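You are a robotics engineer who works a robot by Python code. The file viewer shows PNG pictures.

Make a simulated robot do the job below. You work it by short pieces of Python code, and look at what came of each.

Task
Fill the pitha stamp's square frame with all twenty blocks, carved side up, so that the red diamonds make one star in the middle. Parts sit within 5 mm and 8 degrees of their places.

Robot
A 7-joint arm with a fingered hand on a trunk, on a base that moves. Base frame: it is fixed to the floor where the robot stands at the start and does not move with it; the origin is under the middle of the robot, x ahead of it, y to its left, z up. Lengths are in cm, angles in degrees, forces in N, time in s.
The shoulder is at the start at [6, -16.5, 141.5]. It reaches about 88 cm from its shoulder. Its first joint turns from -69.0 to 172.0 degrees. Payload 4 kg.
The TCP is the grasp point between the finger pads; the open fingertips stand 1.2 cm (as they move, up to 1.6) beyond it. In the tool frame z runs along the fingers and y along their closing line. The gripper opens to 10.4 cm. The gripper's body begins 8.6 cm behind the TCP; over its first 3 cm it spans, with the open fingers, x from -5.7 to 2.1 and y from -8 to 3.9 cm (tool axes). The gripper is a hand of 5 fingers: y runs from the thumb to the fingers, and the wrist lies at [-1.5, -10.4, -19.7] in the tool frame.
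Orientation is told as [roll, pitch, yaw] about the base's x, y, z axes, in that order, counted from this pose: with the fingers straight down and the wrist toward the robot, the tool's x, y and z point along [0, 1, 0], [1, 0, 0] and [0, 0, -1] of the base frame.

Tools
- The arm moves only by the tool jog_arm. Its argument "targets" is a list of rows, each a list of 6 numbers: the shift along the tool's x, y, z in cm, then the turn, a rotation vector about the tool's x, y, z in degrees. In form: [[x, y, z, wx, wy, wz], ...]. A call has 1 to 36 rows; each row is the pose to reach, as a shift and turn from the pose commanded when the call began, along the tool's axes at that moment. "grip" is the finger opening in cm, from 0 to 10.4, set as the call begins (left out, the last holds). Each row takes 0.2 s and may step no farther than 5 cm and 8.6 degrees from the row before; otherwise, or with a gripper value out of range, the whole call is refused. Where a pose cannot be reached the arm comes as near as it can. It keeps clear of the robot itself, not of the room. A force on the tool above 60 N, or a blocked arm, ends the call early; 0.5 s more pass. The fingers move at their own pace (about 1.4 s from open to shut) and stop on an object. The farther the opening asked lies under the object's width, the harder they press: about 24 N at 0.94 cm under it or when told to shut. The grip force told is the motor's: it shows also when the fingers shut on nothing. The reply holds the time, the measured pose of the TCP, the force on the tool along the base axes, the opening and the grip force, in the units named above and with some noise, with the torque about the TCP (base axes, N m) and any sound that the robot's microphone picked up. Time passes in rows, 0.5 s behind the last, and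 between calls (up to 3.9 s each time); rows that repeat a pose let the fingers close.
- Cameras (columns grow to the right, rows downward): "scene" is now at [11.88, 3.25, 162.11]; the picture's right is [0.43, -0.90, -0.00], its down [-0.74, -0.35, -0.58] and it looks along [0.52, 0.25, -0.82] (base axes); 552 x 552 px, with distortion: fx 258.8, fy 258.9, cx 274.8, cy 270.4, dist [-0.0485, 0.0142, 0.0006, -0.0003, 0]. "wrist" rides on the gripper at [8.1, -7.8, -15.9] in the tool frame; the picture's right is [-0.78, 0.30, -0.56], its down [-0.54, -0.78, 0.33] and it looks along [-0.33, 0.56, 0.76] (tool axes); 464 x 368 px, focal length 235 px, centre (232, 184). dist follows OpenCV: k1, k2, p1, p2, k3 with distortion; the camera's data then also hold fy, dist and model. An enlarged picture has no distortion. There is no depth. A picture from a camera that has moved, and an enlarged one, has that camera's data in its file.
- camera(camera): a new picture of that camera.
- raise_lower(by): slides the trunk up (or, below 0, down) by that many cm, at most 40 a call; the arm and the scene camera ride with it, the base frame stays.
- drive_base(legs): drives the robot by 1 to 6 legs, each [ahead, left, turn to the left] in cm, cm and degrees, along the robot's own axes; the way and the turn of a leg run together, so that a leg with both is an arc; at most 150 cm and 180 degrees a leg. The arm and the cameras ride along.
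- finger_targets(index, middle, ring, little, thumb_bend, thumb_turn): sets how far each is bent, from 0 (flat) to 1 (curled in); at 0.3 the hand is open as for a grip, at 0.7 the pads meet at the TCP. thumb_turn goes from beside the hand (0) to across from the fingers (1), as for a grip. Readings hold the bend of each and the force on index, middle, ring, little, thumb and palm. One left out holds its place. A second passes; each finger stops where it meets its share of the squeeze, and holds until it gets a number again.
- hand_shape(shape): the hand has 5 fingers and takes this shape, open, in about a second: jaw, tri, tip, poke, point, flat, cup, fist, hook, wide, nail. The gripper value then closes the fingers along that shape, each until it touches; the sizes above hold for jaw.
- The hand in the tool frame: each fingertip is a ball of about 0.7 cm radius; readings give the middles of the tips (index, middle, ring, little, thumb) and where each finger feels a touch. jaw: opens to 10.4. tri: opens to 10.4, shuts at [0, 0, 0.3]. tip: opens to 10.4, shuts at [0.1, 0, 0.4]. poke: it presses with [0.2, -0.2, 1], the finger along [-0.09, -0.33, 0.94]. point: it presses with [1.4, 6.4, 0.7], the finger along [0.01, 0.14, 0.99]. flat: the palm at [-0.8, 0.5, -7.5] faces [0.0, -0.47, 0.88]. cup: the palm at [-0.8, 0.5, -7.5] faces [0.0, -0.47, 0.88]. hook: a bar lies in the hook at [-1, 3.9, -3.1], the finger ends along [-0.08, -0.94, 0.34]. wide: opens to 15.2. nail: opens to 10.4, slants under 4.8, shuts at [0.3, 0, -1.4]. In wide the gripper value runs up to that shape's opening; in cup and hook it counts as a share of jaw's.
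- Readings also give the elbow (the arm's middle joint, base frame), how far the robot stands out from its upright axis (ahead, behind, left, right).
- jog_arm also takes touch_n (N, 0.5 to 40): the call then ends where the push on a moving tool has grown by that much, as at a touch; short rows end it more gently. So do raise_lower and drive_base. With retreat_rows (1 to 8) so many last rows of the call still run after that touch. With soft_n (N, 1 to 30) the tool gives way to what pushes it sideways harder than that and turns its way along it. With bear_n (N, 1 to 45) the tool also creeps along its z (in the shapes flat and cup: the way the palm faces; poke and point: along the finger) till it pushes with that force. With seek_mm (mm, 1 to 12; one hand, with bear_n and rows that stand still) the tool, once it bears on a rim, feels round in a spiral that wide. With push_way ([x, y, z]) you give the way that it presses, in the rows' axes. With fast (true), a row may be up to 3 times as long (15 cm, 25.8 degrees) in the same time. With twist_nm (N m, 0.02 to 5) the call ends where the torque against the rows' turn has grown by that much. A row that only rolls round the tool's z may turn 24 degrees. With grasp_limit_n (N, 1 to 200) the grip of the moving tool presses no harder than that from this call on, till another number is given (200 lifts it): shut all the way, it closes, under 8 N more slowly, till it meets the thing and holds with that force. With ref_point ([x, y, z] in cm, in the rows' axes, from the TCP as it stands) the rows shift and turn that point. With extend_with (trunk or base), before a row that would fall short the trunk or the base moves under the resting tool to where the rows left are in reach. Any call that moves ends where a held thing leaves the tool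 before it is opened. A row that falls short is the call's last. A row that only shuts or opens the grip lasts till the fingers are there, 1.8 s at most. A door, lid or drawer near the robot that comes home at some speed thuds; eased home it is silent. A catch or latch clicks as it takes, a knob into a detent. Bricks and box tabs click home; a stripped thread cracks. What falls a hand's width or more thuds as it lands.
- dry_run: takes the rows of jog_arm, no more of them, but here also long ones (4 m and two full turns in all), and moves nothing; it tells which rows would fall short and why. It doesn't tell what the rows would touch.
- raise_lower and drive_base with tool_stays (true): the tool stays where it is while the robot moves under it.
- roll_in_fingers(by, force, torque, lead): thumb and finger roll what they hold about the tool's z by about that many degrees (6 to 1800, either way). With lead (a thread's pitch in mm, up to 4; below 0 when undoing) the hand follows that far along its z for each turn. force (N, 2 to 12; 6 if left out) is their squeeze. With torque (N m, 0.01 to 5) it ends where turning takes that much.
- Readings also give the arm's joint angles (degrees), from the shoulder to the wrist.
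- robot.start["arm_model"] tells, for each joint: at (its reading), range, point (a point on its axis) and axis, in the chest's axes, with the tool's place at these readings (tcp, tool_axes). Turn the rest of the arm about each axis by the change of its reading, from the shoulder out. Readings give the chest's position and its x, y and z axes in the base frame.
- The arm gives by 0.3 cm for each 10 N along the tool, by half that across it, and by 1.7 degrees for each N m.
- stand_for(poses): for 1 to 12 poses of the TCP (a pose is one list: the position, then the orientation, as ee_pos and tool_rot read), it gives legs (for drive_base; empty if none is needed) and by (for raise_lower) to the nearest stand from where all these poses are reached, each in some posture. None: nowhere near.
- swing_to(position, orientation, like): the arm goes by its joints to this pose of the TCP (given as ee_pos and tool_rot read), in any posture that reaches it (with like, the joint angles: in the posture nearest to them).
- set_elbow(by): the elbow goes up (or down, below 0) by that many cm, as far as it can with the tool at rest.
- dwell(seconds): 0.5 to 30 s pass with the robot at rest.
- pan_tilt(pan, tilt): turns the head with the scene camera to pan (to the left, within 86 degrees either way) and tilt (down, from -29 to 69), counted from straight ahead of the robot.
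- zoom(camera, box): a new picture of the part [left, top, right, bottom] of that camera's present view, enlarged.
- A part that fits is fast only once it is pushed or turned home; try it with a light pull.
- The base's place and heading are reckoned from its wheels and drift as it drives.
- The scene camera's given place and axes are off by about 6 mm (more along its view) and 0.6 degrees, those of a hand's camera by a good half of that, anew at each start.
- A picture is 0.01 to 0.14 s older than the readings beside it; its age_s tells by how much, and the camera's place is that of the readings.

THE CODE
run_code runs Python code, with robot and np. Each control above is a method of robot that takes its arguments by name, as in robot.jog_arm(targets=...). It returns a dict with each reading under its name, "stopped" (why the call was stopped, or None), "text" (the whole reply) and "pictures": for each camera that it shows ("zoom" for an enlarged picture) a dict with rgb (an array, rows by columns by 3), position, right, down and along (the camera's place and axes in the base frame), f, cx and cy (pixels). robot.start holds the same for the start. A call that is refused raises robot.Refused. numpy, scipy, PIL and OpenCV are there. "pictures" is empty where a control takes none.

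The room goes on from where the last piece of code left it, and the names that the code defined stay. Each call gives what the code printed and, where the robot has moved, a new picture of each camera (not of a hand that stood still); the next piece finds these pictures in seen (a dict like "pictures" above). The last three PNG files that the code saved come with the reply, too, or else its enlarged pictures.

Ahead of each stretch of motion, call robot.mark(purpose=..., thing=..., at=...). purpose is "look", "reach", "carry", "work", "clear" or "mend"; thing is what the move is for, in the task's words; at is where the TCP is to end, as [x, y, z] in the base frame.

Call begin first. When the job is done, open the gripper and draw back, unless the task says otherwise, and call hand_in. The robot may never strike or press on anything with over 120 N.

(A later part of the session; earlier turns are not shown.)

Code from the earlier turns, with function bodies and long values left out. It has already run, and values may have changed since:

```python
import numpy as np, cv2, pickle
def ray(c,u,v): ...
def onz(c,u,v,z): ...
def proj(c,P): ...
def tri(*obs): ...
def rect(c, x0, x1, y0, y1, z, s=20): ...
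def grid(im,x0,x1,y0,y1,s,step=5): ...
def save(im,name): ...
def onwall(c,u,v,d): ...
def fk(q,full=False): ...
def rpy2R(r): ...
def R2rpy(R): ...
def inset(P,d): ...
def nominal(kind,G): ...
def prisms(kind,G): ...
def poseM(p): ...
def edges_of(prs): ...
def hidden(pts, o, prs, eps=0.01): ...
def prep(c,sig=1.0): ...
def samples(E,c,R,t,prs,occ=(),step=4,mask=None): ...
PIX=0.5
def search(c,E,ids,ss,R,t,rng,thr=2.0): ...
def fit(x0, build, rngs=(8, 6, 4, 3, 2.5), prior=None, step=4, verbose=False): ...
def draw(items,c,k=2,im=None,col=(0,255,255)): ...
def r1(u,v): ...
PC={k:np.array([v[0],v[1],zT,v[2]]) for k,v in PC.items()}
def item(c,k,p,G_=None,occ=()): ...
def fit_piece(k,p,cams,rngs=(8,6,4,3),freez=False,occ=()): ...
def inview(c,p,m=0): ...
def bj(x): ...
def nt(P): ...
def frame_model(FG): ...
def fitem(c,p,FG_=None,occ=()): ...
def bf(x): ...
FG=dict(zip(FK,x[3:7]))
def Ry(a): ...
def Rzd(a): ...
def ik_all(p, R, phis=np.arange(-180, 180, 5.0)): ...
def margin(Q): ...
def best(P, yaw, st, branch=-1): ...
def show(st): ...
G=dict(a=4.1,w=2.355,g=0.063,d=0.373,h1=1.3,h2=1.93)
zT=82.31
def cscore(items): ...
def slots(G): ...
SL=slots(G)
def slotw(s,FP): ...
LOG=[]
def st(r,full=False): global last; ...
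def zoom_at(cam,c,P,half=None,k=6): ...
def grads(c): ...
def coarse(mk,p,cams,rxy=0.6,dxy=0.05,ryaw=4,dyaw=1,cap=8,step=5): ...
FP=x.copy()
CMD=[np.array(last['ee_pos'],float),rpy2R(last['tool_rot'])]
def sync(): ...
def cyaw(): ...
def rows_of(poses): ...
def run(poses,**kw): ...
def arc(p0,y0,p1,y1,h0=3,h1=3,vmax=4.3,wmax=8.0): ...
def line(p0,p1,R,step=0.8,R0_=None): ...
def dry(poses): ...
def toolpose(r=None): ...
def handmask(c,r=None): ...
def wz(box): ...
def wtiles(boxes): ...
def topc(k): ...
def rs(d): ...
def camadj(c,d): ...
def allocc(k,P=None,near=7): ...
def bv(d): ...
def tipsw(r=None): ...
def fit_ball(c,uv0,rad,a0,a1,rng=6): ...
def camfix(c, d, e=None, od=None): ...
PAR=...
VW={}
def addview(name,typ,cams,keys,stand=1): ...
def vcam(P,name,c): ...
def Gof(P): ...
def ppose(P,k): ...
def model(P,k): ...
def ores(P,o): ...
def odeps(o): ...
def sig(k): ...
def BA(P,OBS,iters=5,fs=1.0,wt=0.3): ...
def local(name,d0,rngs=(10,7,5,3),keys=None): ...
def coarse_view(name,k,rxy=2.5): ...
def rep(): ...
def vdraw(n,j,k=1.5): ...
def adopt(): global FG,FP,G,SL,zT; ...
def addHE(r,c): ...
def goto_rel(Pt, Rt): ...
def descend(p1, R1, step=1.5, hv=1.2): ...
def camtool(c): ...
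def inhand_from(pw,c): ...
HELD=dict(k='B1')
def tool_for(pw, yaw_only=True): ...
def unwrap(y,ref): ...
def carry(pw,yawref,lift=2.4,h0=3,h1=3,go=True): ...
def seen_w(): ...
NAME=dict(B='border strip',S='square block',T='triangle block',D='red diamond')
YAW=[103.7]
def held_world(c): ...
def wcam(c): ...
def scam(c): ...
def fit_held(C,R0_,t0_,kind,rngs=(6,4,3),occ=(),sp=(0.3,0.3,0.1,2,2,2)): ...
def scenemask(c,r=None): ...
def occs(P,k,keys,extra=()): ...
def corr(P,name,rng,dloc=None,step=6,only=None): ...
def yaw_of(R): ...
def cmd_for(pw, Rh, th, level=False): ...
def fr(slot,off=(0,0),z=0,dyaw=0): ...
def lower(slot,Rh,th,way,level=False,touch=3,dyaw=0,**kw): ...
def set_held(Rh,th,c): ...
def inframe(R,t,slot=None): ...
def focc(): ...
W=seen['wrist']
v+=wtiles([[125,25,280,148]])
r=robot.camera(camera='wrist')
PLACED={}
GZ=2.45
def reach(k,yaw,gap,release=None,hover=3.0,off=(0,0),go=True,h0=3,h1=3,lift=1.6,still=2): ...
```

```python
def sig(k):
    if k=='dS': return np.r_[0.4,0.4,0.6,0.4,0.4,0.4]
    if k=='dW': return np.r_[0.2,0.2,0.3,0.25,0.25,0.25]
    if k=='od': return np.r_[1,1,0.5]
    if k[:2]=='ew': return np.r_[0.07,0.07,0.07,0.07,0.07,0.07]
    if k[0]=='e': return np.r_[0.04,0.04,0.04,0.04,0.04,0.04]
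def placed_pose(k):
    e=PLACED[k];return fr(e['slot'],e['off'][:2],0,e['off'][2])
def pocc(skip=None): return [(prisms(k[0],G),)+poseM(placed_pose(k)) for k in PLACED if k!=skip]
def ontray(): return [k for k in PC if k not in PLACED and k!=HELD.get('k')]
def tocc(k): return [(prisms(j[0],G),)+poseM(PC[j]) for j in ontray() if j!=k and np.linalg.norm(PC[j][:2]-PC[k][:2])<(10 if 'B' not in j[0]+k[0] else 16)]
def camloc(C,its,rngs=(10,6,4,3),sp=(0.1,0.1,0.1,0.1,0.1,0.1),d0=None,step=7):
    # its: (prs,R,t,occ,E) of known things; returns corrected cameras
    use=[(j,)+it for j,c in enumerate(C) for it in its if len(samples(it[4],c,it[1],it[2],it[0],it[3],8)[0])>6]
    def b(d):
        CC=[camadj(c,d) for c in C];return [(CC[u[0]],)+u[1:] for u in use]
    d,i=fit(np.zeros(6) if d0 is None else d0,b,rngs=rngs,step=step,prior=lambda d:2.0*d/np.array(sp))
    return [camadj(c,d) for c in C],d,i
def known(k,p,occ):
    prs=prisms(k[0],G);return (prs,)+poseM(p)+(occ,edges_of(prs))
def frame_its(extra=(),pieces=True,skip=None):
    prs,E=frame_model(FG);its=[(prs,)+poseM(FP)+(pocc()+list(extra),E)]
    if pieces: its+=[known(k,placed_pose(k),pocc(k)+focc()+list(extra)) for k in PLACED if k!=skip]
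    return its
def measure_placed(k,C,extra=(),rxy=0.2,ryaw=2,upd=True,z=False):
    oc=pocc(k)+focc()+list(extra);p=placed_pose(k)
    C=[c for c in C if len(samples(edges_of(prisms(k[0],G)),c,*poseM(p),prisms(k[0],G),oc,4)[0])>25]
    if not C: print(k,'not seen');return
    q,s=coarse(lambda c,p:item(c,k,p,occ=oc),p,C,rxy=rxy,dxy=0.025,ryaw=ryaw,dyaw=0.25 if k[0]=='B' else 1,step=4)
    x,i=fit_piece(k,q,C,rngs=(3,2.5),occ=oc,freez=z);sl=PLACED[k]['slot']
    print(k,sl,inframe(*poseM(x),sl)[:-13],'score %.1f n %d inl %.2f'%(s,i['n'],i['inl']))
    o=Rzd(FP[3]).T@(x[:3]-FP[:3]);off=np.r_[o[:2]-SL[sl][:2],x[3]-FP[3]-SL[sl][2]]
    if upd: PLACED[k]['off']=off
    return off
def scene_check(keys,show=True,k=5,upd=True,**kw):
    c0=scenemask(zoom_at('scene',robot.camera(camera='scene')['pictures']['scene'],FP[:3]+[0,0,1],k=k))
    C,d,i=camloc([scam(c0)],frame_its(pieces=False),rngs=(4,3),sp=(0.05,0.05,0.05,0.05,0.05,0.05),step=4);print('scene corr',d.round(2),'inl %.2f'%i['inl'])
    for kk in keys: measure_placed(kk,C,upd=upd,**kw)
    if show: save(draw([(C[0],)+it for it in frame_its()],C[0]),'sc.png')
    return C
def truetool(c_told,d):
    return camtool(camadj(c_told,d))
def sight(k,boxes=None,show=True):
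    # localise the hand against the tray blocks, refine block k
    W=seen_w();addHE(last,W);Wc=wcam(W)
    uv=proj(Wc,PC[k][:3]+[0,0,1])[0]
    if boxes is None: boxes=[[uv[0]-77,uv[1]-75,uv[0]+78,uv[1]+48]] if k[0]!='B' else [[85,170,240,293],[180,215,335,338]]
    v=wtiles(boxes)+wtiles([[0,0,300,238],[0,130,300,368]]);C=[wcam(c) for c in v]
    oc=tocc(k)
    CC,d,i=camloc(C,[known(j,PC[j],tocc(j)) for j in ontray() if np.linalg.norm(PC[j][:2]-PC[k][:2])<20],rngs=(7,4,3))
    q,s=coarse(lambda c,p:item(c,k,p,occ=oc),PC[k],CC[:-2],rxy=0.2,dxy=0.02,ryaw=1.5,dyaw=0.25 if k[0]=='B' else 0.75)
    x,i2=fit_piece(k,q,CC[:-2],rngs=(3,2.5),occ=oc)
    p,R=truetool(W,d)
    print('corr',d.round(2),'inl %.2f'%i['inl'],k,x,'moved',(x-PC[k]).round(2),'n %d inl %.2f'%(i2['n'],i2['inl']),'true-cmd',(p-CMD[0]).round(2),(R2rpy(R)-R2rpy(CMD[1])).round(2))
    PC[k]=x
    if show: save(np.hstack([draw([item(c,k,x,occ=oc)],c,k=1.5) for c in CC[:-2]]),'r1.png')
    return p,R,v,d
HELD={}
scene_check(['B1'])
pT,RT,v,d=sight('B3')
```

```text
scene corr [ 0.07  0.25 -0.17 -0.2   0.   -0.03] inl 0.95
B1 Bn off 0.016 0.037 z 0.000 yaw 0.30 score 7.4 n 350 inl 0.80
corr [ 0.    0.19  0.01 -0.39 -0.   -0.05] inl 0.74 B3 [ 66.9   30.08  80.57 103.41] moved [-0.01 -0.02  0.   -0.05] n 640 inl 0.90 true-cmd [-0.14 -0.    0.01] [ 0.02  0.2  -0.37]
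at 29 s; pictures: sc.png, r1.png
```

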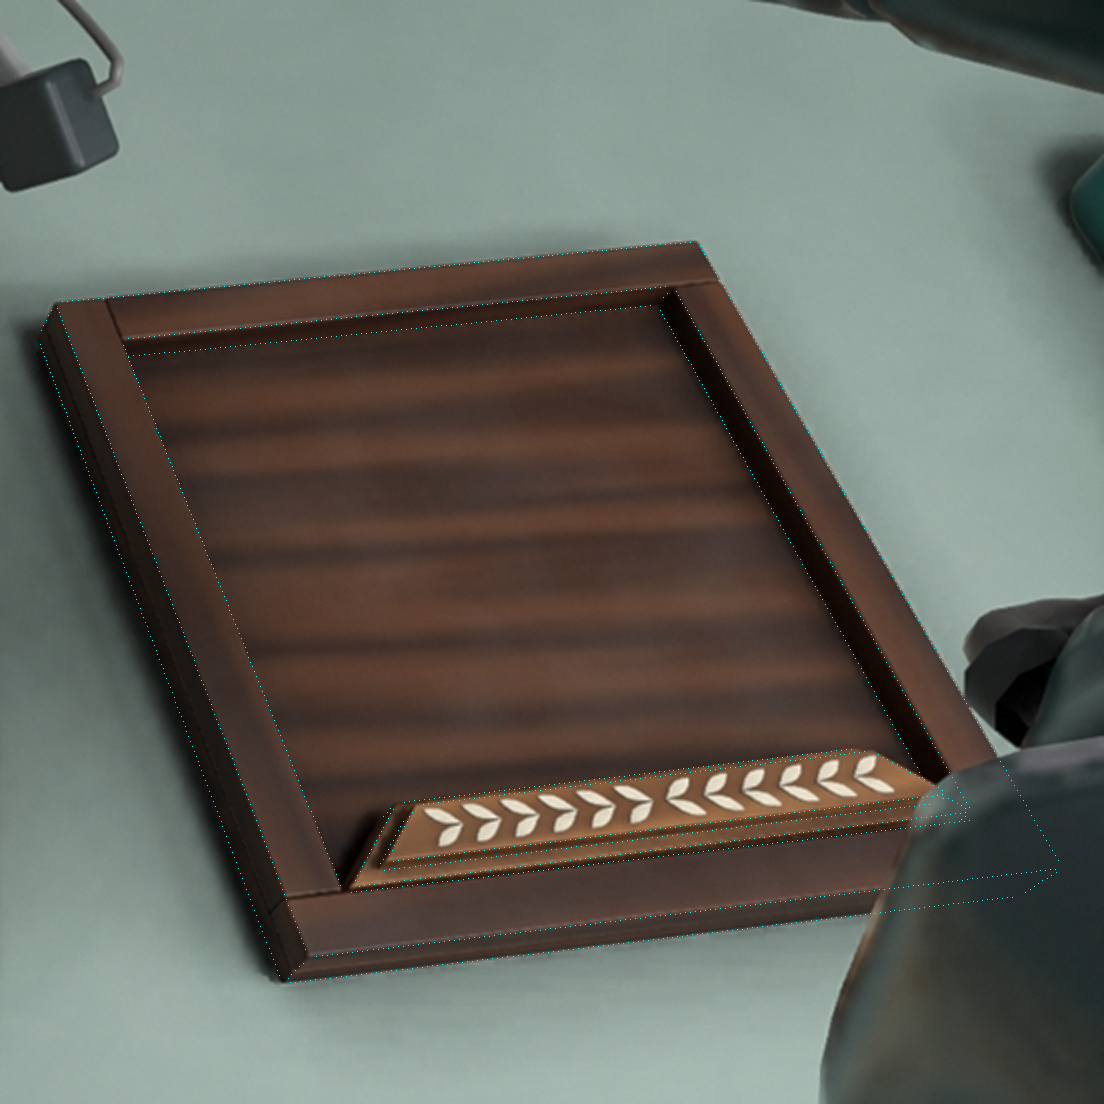

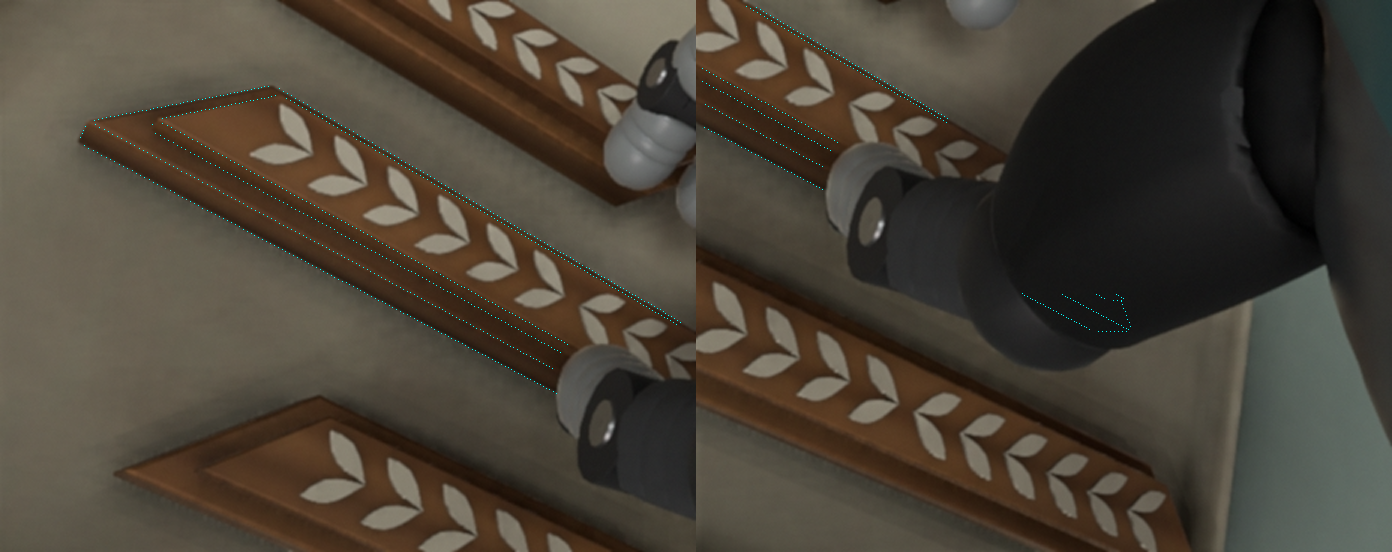

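```python
_hm=handmask
def handmask(c,r=None):
    _hm(c,r);k=c['f']/235.4;m=c['_mask'].astype(np.uint8)
    for p,rad in(((266,266),31),((290,255),36)):
        cv2.circle(m,tuple(int(v) for v in (np.array(p,float)-[232,184])*k+[c['cx'],c['cy']]),int(rad*k),1,-1)
    c['_mask']=m>0;return c
GZ=2.47
def grasp(k,yaw,pT,RT,off=(0,0),force=7,dz=0,rows=4):
    Rg=rpy2R([0,0,yaw]);Pg=np.r_[PC[k][:2],zT+GZ+dz]+Rg@np.r_[off,0]
    p1=CMD[0]+Pg-pT;R1=rpy2R([0,0,cyaw()+unwrap(yaw-R2rpy(RT)[2],0)])
    robot.mark(purpose='reach',thing=NAME[k[0]],at=Pg.tolist())
    r=run(descend(p1,R1,step=1.2,hv=1.3))
    if r['stopped']: return False
    r=run([(p1,R1)]*rows,grip=0,grasp_limit_n=force);print('tips',r['fingertips'][0],r['fingertips'][1],r['fingertips'][4],'touch',r.get('touch'))
    HELD.clear();HELD['k']=k;Rp,tp=poseM(PC[k]);HELD['R']=Rg.T@Rp;HELD['t']=Rg.T@(tp-Pg);YAW[0]=yaw
    return not r['stopped']
if grasp('B3',PC['B3'][3],pT,RT) and 0.9<last['finger_gap']<1.5:
    carry(fr('Br',(0,0.15),2.3),105);print('q',last['joint angles'],'elbow',last['elbow'],last.get('touch'))
```

```text
t30.0 stop: None pos [66.79, 30.0, 82.89] rot [0.1, -0.3, 103.7] F [1.1, 0.0, 0.4] gap 3.13 grip 0.1 ff [0.0, 0.0, 0.1, 0.0, 0.1, 0.0]
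t31.9 stop: None pos [66.89, 29.97, 83.1] rot [0.1, -0.3, 103.7] F [0.0, 0.1, 2.3] gap 1.07 grip 7.1 ff [3.4, 5.0, 0.1, 0.0, 7.8, 0.0]
tips [0.94, 1.01, 0.34] [-0.87, 1.09, 0.39] [-0.01, -1.56, 0.23] touch [[0.86, 0.51, 0.41], [-0.62, 0.76, 0.98], None, None, [0.02, -1.11, 0.45]]
18 rows every row is in reach [65.03 -8.48 86.  ] 105.12814368268363
t36.1 stop: None pos [64.98, -8.67, 85.83] rot [-0.1, -0.2, 105.1] F [0.4, -0.4, -1.1] gap 1.14 grip 7.3 ff [3.3, 4.3, 0.0, 0.1, 8.1, 0.0]
q [45.6, 75.4, -100.8, 26.1, 163.7, -87.2, -142.0] elbow [44.84, -3.16, 121.07] [[0.94, 0.53, 0.33], [-0.63, 0.84, 1.02], None, None, [-0.08, -1.16, 0.36]]
at 36 s; pictures: scene, wrist
```

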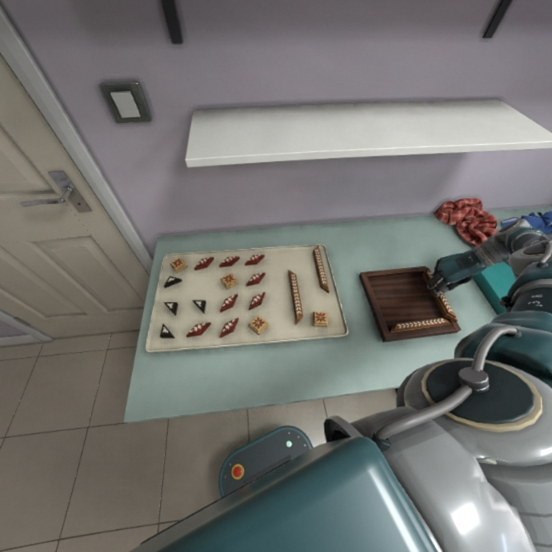

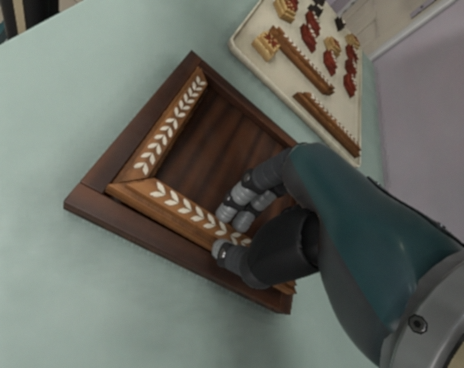

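```python
def fit_held(C,R0_,t0_,kind,rngs=(6,4,3),occ=(),sp=(0.3,0.3,0.1,2,2,2),wp=3.0,d0=None):
    prs=prisms(kind,G);E=edges_of(prs);cz=np.array([0,0,G['h2']])
    def pose(d):
        R=cv2.Rodrigues(np.radians(d[3:6]))[0]@R0_;return R,t0_+R0_@cz+d[:3]-R@cz
    pr=lambda d:np.repeat(d/np.array(sp),int(wp*wp))*0.7
    d,i=fit(np.zeros(6) if d0 is None else d0,lambda d:[(c,prs)+pose(d)+(occ,E) for c in C],rngs=rngs,step=3,prior=pr)
    return pose(d),d,i
def coarse_held(C,Rh,th,kind,occ=(),rxy=0.3,ryaw=2,dyaw=0.5):
    prs=prisms(kind,G)
    mk=lambda c,q:(c,prs,Rzd(q[3])@Rh,np.array(q[:3]),occ)
    q,s=coarse(mk,np.r_[th,0],C,rxy=rxy,dxy=0.02,ryaw=ryaw,dyaw=dyaw,step=4);return Rzd(q[3])@Rh,q[:3],s
def aim(slot,first=True,boxes=None,nb=(),scene=True,rxy=0.3,ryaw=None,tilt=(0,)):
    global AIM
    k=HELD['k'];W=seen_w();addHE(last,W)
    if first and not HELD.get('adj'):
        tp=np.array(last['fingertips']);fy=tp[0,1] if last['shape']!='tri' else (tp[0,1]+tp[1,1])/2
        HELD['t'][1]+=(fy+tp[4,1])/2-0.02;HELD['adj']=True
    if boxes is None: boxes=[[85,150,240,273],[175,205,330,328]] if k[0]=='B' else [[175,180,291,272]]
    v=wtiles(boxes);big=wtiles([[40,20,270,202],[40,150,270,332],[150,186,380,368]])
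    Rh,th=held_world(W);ho=[(prisms(k[0],G),Rh,th)]
    CC,d,i=camloc([wcam(c) for c in v+big],frame_its(ho),rngs=(9,6,4,3))
    Wt=camadj(W,d);Rh,th=held_world(Wt);Cn=CC[:len(v)];oc=focc()+pocc()
    Rh1,th1,s=coarse_held(Cn,Rh,th,k[0],oc,rxy=rxy,ryaw=ryaw if ryaw is not None else (1.5 if k[0]=='B' else 6),dyaw=0.3 if k[0]=='B' else 1)
    Cs=[]
    (Rh2,th2),dd,i2=fit_held(Cn,Rh1,th1,k[0],rngs=(7,5,3,2.5),occ=oc)
    ho=[(prisms(k[0],G),Rh2,th2)]
    p,R=camtool(Wt)
    print('corr',d.round(2),'inl %.2f'%i['inl'],'true-cmd',(p-CMD[0]).round(2),(R2rpy(R)-R2rpy(CMD[1])).round(2))
    print('held',k,inframe(Rh2,th2,slot),'score %.1f n %d inl %.2f'%(s,i2['n'],i2['inl']),'shift in hand',(R.T@(th2-th)).round(2),'dyaw %.1f'%(unwrap(yaw_of(Rh2)-yaw_of(Rh),0)))
    for j in nb: measure_placed(j,CC,ho,rxy=0.12,ryaw=1 if j[0]=='B' else 2)
    set_held(Rh2,th2,Wt)
    its=frame_its(ho)+[(prisms(k[0],G),Rh2,th2,oc)]
    ims=[draw([(c,)+it for it in its],c,k=1.5) for c in CC[:2]] 
    if scene:
        c0=scenemask(zoom_at('scene',robot.camera(camera='scene')['pictures']['scene'],th2+[0,0,1],k=6))
        Cs,ds,i=camloc([scam(c0)],frame_its(ho),rngs=(4,3),sp=(0.05,)*6,step=4)
        im=draw([(Cs[0],)+it for it in its],Cs[0],k=2);uv=proj(Cs[0],th2+[0,0,1])[0]*2
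        u=int(np.clip(uv[0],348,1104-348));v_=int(np.clip(uv[1],276,1104-276));ims.append(im[v_-276:v_+276,u-348:u+348])
        ims.append(draw([(CC[2],)+it for it in its],CC[2],k=1.5));save(np.vstack([np.hstack(ims[:2]),np.hstack(ims[2:])]),'r1.png')
    else: save(np.hstack(ims),'r1.png')
    AIM=dict(CC=CC,Cs=Cs,raw=v+big,d=d,W=W,Wt=Wt)
    return Rh2,th2
Rh,th=aim('Br',nb=['B1'])
```

```text
corr [-0.08  0.04 -0.12  0.25 -0.01 -0.03] inl 0.89 true-cmd [-0.06 -0.08 -0.22] [-0.11 -0.41 -0.  ]
held B3 off -0.047 -0.337 z 2.196 yaw -0.37 tilt 1.1 2.2 score 5.4 n 864 inl 0.88 shift in hand [-0.02 -0.17 -0.12] dyaw -0.4
B1 Bn off 0.015 0.042 z 0.000 yaw 0.29 score 7.3 n 428 inl 0.93
at 36 s; pictures: r1.png
```

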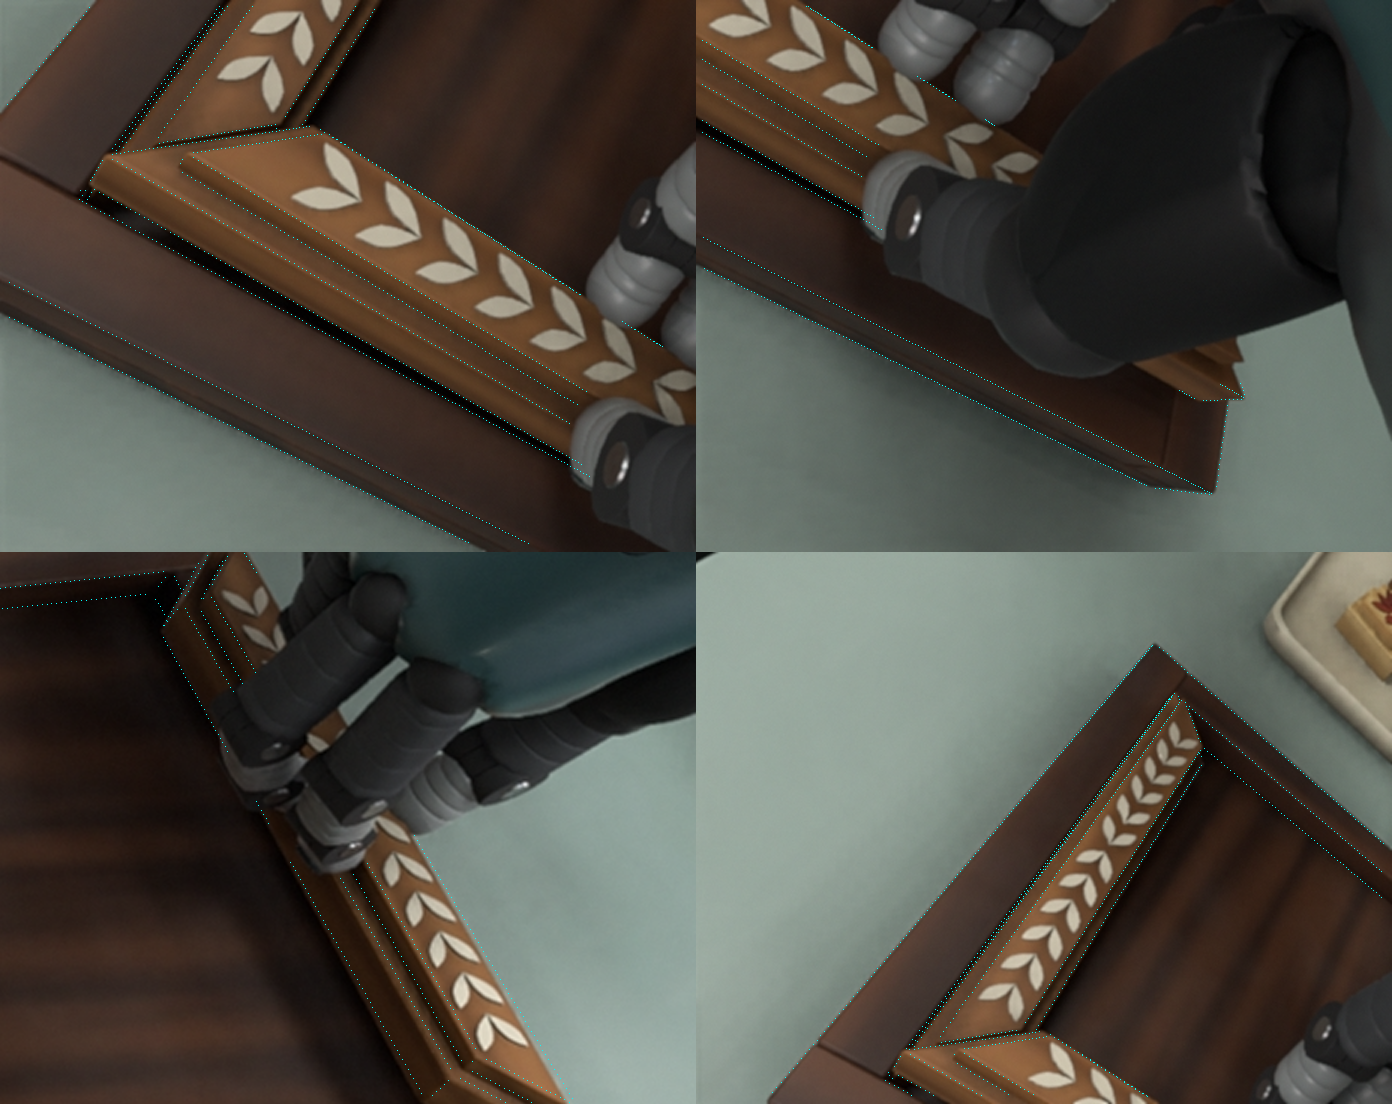

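```python
def handmask(c,r=None):
    _hm(c,r);k=c['f']/235.4;m=c['_mask'].astype(np.uint8)
    for p,rad in(((266,266),31),((288,250),31)):
        cv2.circle(m,tuple(int(v) for v in (np.array(p,float)-[232,184])*k+[c['cx'],c['cy']]),int(rad*k),1,-1)
    c['_mask']=m>0;return c
def both(slot,Rh,th,n=2):
    C=AIM['CC'][:n]+AIM['Cs']
    (R2,t2),dd,i=fit_held(C,Rh,th,HELD['k'][0],rngs=(5,3,2.5),occ=focc()+pocc());print('both',inframe(R2,t2,slot),'n %d inl %.2f'%(i['n'],i['inl']));return R2,t2
for c,c0 in zip(AIM['CC'],AIM['raw']): c['_mask']=handmask(c0)['_mask']
Rh,th=both('Br',Rh,th);set_held(Rh,th,AIM['Wt'])
way=[((0.03,0.15),2.15),((0.03,0.15),1.7),((0.03,0.15),1.25),((0.03,0.13),0.85),((0.03,0.05),0.5),((0.03,-0.03),0.25),((0.03,-0.08),0.1),((0.03,-0.08),0.03)]
ps=[cmd_for(fr('Br',o,z),Rh,th) for o,z in way];print(robot.dry_run(targets=rows_of(ps))['text'])
```

```text
both off -0.034 -0.316 z 2.153 yaw -0.65 tilt 0.4 2.3 n 1316 inl 0.84
every row is in reach
fingertips at the last pose, as now bent (base frame): [[63.7, -7.6, 83.4], [65.6, -7.0, 83.4], [67.4, -8.1, 90.4], [68.6, -7.9, 90.8], [65.3, -9.8, 83.5]]
at 36 s; pictures: scene, wrist
```

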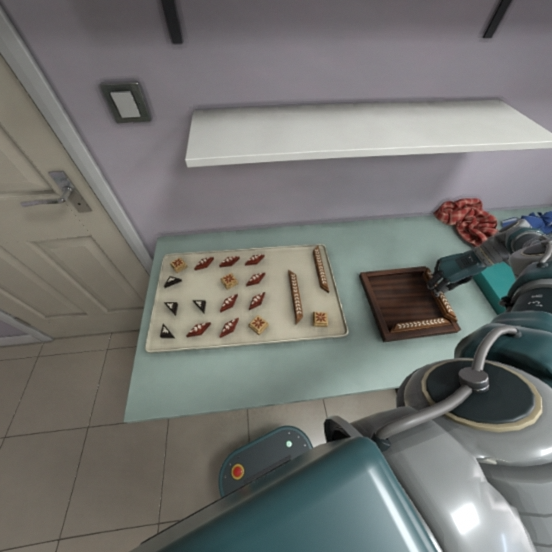

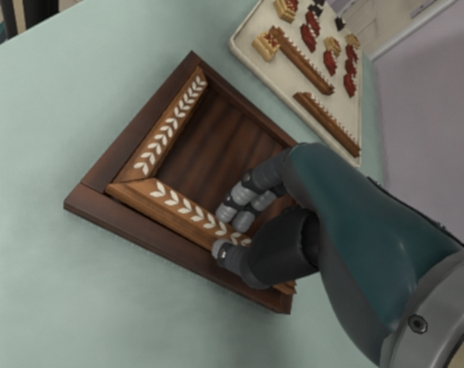

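```python
way=[((0.05,0.07),2.15),((0.05,0.07),1.75),((0.05,0.07),1.3),((0.05,0.07),0.9),((0.04,0.03),0.55),((0.03,-0.04),0.28),((0.02,-0.08),0.12),((0.02,-0.08),0.03)]
lower('Br',Rh,th,way);print(last['joint angles'],last.get('touch'))
```

```text
t38.0 stop: None pos [65.16, -8.5, 83.77] rot [0.0, -0.4, 105.6] F [-0.9, 2.8, 0.3] gap 1.17 grip 7.2 ff [3.9, 5.1, 0.0, 0.0, 6.5, 0.1]
[38.4, 66.8, -91.5, 11.0, 160.8, -93.4, -144.8] [[0.91, 0.52, 0.35], [-0.61, 0.78, 1.03], None, None, [0.05, -1.0, 0.41]]
at 38 s; pictures: scene, wrist
```

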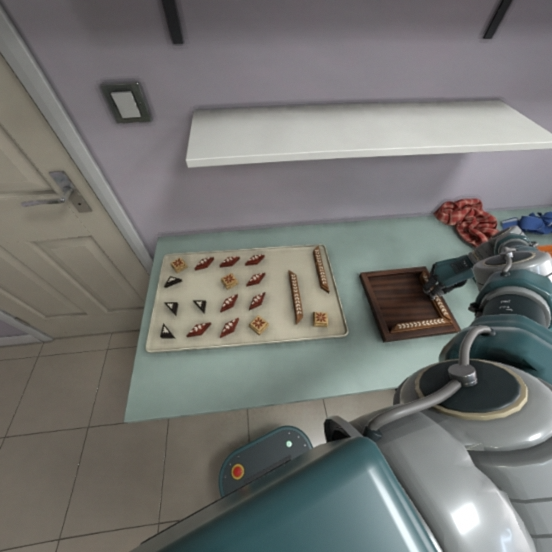

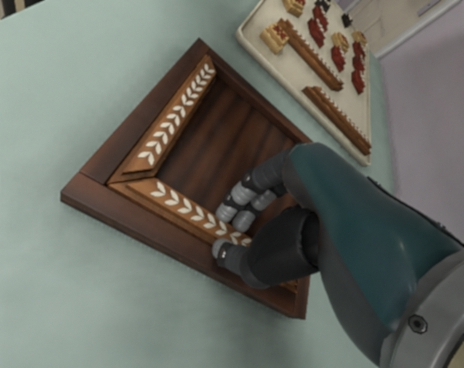

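```python
def seat(slot,scene=True,nb=()):
    Rh,th=aim(slot,first=False,rxy=0.06,ryaw=0.6 if slot[0]=='B' else 2,scene=scene,nb=nb);return Rh,th
Rh,th=seat('Br')
```

```text
corr [-0.05  0.09 -0.11  0.11  0.06  0.09] inl 0.91 true-cmd [ 0.03 -0.06 -0.15] [-0.04 -0.47 -0.15]
held B3 off 0.035 -0.219 z 0.355 yaw 0.92 tilt 2.5 3.2 score 6.8 n 781 inl 0.84 shift in hand [ 0.07 -0.11 -0.26] dyaw 1.1
at 38 s; pictures: r1.png
```

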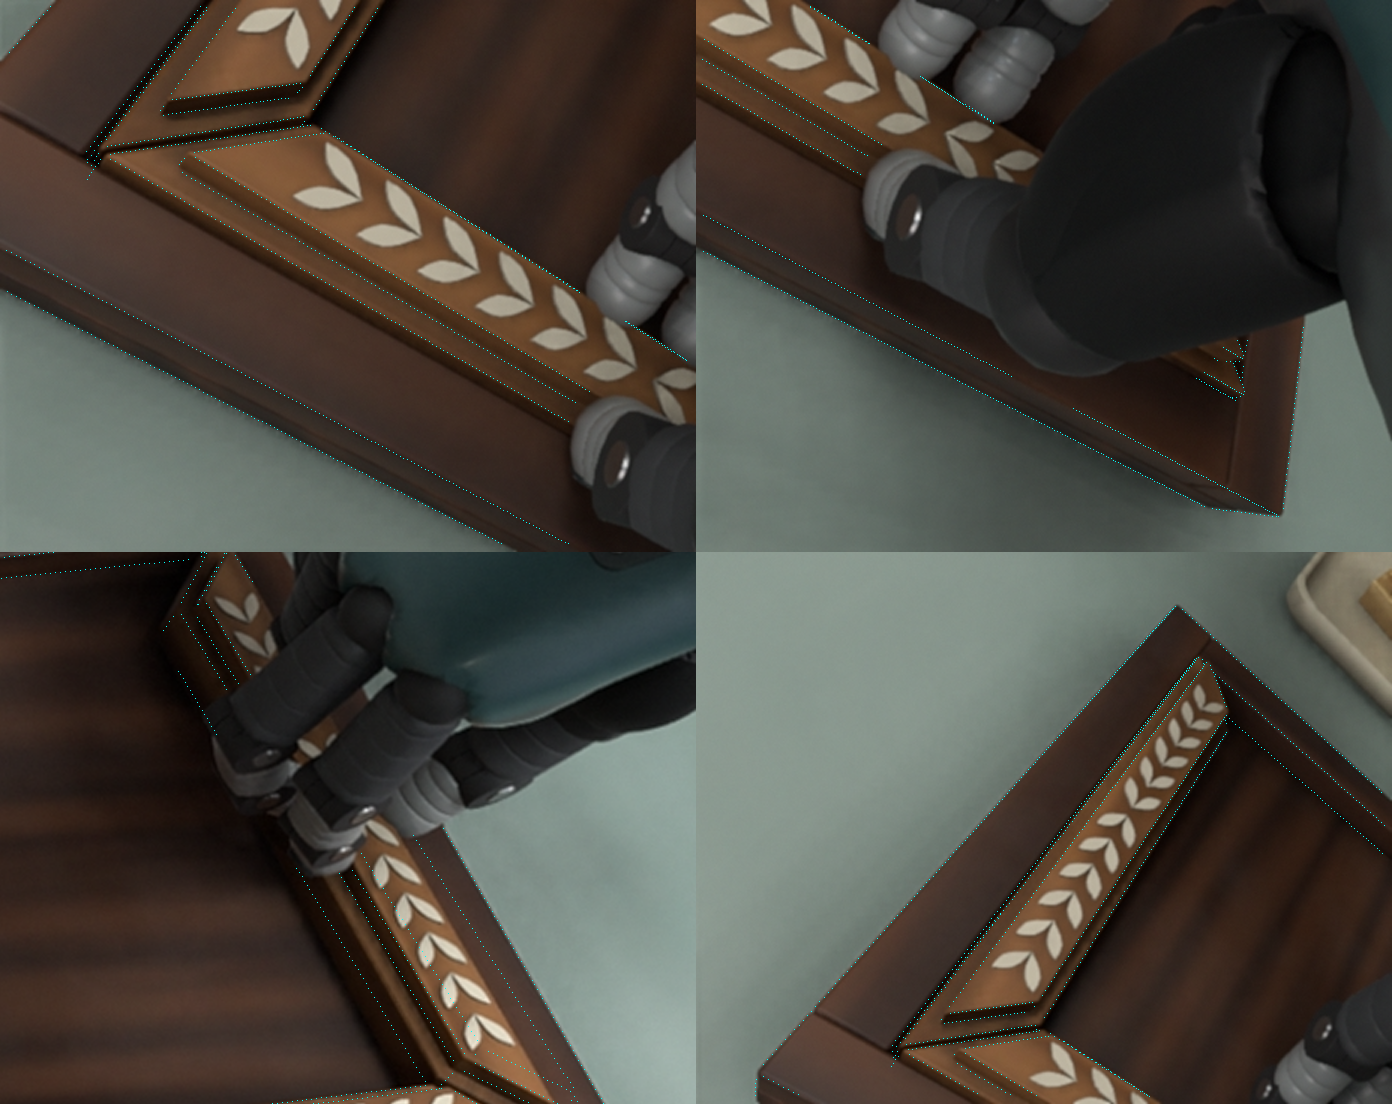

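```python
def aim(slot,first=True,boxes=None,nb=(),scene=True,rxy=0.3,ryaw=None,sp=(0.3,0.3,0.08,1.5,1.5,2),wp=5):
    global AIM
    k=HELD['k'];W=seen_w();addHE(last,W)
    if first and not HELD.get('adj'):
        tp=np.array(last['fingertips']);fy=tp[0,1] if last['shape']!='tri' else (tp[0,1]+tp[1,1])/2
        HELD['t'][1]+=(fy+tp[4,1])/2-0.08;HELD['adj']=True
    if boxes is None: boxes=[[85,150,240,273],[175,205,330,328]] if k[0]=='B' else [[172,180,288,272]]
    v=wtiles(boxes);big=wtiles([[130,130,330,289],[40,20,270,202],[40,150,270,332],[150,186,380,368]])
    Rh,th=held_world(W);ho=[(prisms(k[0],G),Rh,th)]
    CC,d,i=camloc([wcam(c) for c in v+big],frame_its(ho),rngs=(9,6,4,3))
    Wt=camadj(W,d);Rh,th=held_world(Wt);Cn=CC[:len(v)];oc=focc()+pocc()
    c0=scenemask(zoom_at('scene',robot.camera(camera='scene')['pictures']['scene'],(th+FP[:3])/2+[0,0,1],k=6))
    Cs,ds,is_=camloc([scam(c0)],frame_its(ho),rngs=(4,3),sp=(0.05,)*6,step=4)
    Rh1,th1,s=coarse_held(Cn,Rh,th,k[0],oc,rxy=rxy,ryaw=ryaw if ryaw is not None else (1.5 if k[0]=='B' else 6),dyaw=0.3 if k[0]=='B' else 1)
    (Rh2,th2),dd,i2=fit_held(Cn+(Cs if scene else []),Rh1,th1,k[0],rngs=(6,4,3,2.5),occ=oc,sp=sp,wp=wp)
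    ho=[(prisms(k[0],G),Rh2,th2)];p,R=camtool(Wt)
    print('corr',d.round(2),'inl %.2f %.2f'%(i['inl'],is_['inl']),'true-cmd',(p-CMD[0]).round(2),(R2rpy(R)-R2rpy(CMD[1])).round(2))
    print('held',k,inframe(Rh2,th2,slot),'score %.1f n %d inl %.2f'%(s,i2['n'],i2['inl']),'shift in hand',(R.T@(th2-th)).round(2),'dyaw %.1f'%(unwrap(yaw_of(Rh2)-yaw_of(Rh),0)))
    for j in nb: measure_placed(j,CC,ho,rxy=0.12,ryaw=1 if j[0]=='B' else 2)
    set_held(Rh2,th2,Wt)
    its=frame_its(ho)+[(prisms(k[0],G),Rh2,th2,oc)]
    ims=[draw([(c,)+it for it in its],c,k=1.5) for c in CC[:2]]
    im=draw([(Cs[0],)+it for it in its],Cs[0],k=2);uv=proj(Cs[0],th2+[0,0,1])[0]*2
    u=int(np.clip(uv[0],348,1104-348));v_=int(np.clip(uv[1],276,1104-276));ims.append(im[v_-276:v_+276,u-348:u+348])
    ims.append(draw([(CC[-3],)+it for it in its],CC[-3],k=1.5));save(np.vstack([np.hstack(ims[:2]),np.hstack(ims[2:])]),'r1.png')
    AIM=dict(CC=CC,Cs=Cs,raw=v+big,d=d,W=W,Wt=Wt)
    return Rh2,th2
PLACED['B3']=dict(slot='Br',off=np.array([0.02,0.0,0.0]))
reach('B2',PC['B2'][3]+180,2.7);HELD.clear()
scene_check(['B1','B3'])
pT,RT,v,d=sight('B2')
```

```text
19 rows every row is in reach [59.98 33.16 86.04] 103.44328276110751
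t40.2 stop: None pos [65.06, -8.44, 85.26] rot [0.1, -0.2, 105.6] F [-0.1, -0.5, 0.1] gap 2.69 grip 0.1 ff [0.1, 0.1, 0.0, 0.0, 0.1, 0.0]
t43.8 stop: None pos [59.83, 33.09, 86.15] rot [0.2, 0.0, 103.7] F [-0.6, 1.1, 0.4] gap 2.69 grip 0.2 ff [0.1, 0.0, 0.1, 0.0, 0.0, 0.0]
q [50.0, 69.3, -78.8, 93.2, 111.7, -43.2, -67.7] elbow [47.65, 0.08, 119.98]
scene corr [ 0.03  0.17 -0.09 -0.13  0.   -0.  ] inl 0.95
B1 Bn off 0.014 0.046 z 0.000 yaw 0.32 score 7.7 n 351 inl 0.81
B3 Br off 0.084 -0.025 z 0.000 yaw 0.05 score 7.9 n 238 inl 0.89
corr [-0.37 -0.33 -0.23  1.32 -0.72 -0.17] inl 0.63 B2 [ 59.98  33.14  80.57 -76.04] moved [-0.   -0.02  0.    0.51] n 651 inl 0.73 true-cmd [-0.18 -0.14  0.21] [-0.95 -1.09  0.07]
at 44 s; pictures: scene, wrist, sc.png, r1.png
```

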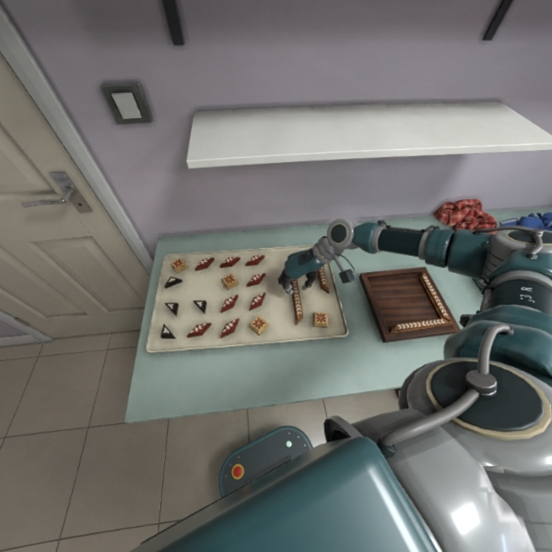

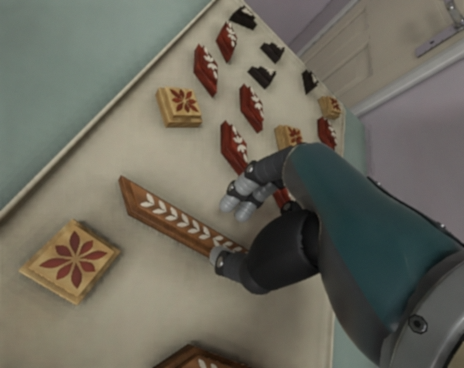

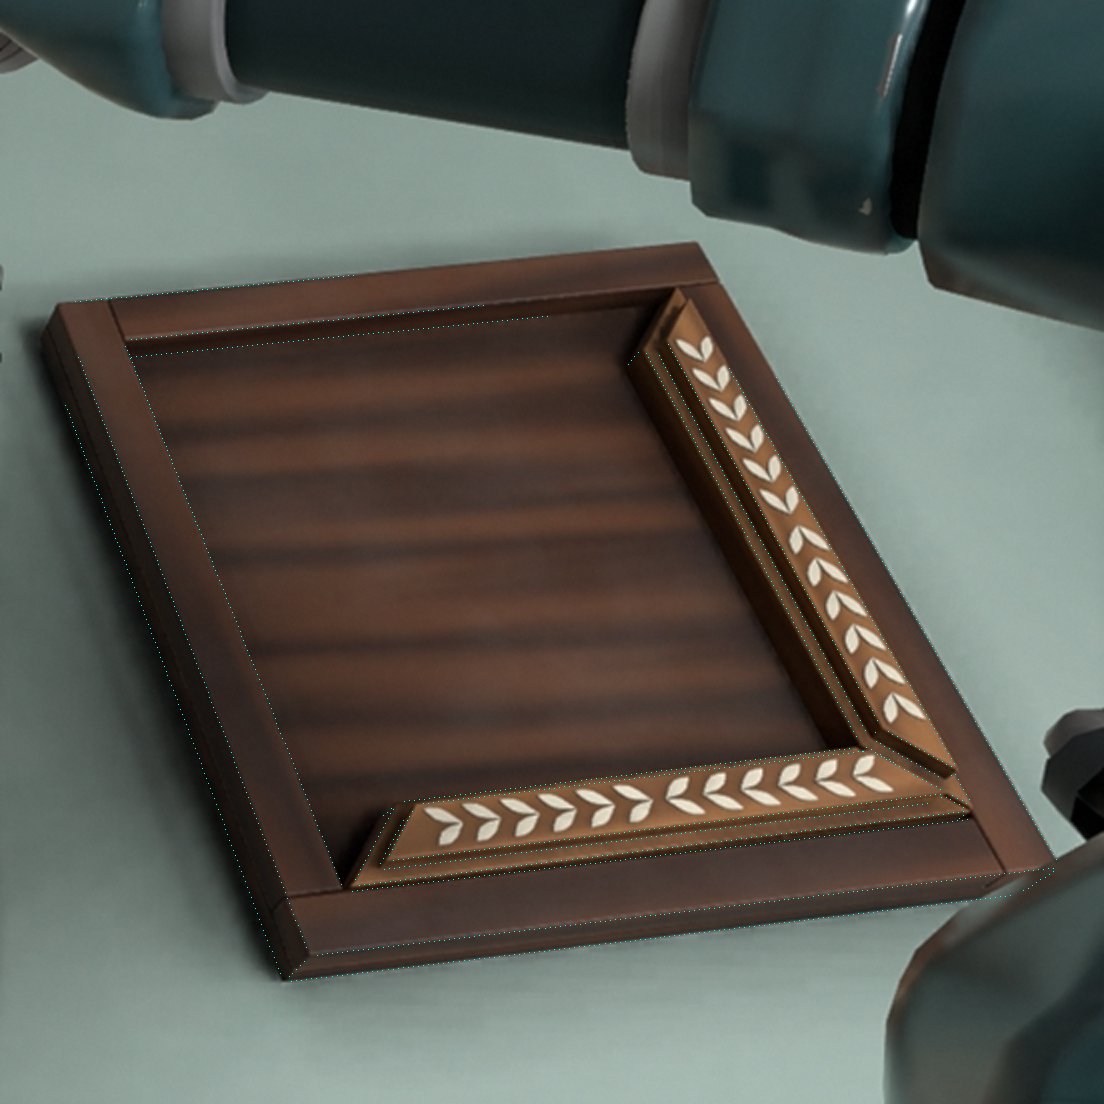

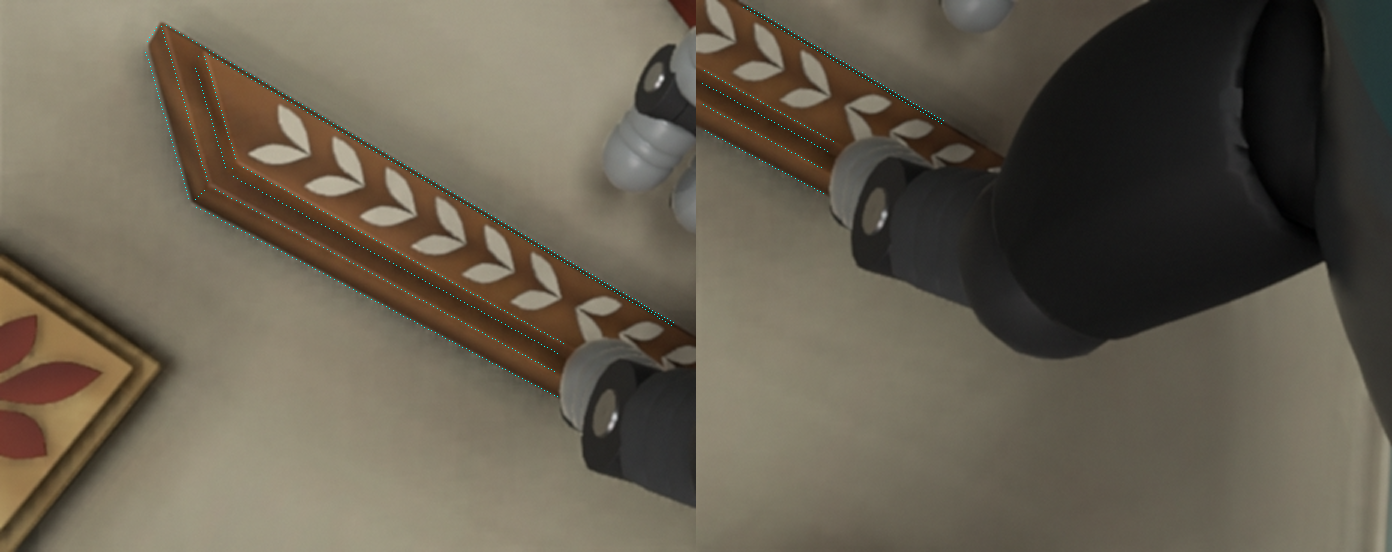

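```python
def camloc(C,its,rngs=(6,4,3),sp=(0.1,0.1,0.1,0.1,0.1,0.1),d0=None,step=7,rxy=0.4):
    use=[(j,)+it for j,c in enumerate(C) for it in its if len(samples(it[4],c,it[1],it[2],it[0],it[3],8)[0])>6]
    # coarse shift over all things at once
    g=np.arange(-rxy,rxy+1e-6,0.025);DX,DY=np.meshgrid(g,g);best_=(-1,None)
    pre=[]
    for j,prs,R,t,occ,E in use:
        c=C[j];ids,ss=samples(E,c,R,t,prs,occ,10)
        if len(ids)<4: continue
        pw=(E[ids,0]*(1-ss[:,None])+E[ids,1]*ss[:,None])@R.T+t;dv=(E[ids,1]-E[ids,0])@R.T;dv/=np.linalg.norm(dv,axis=1)[:,None]
        uv=proj(c,pw);tg=proj(c,pw+0.01*dv)-uv;tg/=np.linalg.norm(tg,axis=1)[:,None]
        pre.append((c,uv,tg,[(proj(c,pw+.1*e)-uv)/.1 for e in np.eye(3)]))
    for dz in (np.arange(-0.2,0.21,0.1) if rxy>0.25 else [0]):
        tot=0
        for c,uv,tg,J in pre:
            U=(uv[None]+DX.ravel()[:,None,None]*J[0][None]+DY.ravel()[:,None,None]*J[1][None]+dz*J[2][None]-PIX).astype(np.float32)
            T=cv2.remap(grads(c),U[...,0],U[...,1],cv2.INTER_LINEAR);nx,ny=-tg[:,1],tg[:,0]
            sn=np.sqrt(np.maximum(T[...,0]*nx*nx+2*T[...,1]*nx*ny+T[...,2]*ny*ny,0));sg=np.sqrt(np.maximum(T[...,0]*ny*ny-2*T[...,1]*nx*ny+T[...,2]*nx*nx,0))
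            tot=tot+np.clip(sn-1.5*sg,0,8).sum(1)
        j=np.argmax(tot)
        if tot[j]>best_[0]: best_=(tot[j],np.array([-DX.ravel()[j],-DY.ravel()[j],-dz,0,0,0]))
    def b(d):
        CC=[camadj(c,d) for c in C];return [(CC[u[0]],)+u[1:] for u in use]
    d,i=fit(best_[1],b,rngs=[min(r,5) for r in rngs],step=step,prior=lambda d:np.repeat(0.5*d/np.array(sp),[9,9,9,60,60,60]))
    return [camadj(c,d) for c in C],d,i
PC['B2']=ppose(PAR,'B2')
print(camtool(seen['wrist'])[0]-CMD[0],np.array(last['ee_pos'])-CMD[0])
pT,RT,v,d=sight('B2')
```

```text
[-0.03 -0.15  0.15] [-0.15 -0.07  0.11]
corr [-0.12  0.21 -0.1  -0.01  0.01 -0.04] inl 0.79 B2 [ 59.98  33.16  80.57 -76.45] moved [-0.    0.    0.    0.11] n 649 inl 0.83 true-cmd [-0.16  0.06  0.04] [0.09 0.02 0.19]
at 44 s; pictures: r1.png
```

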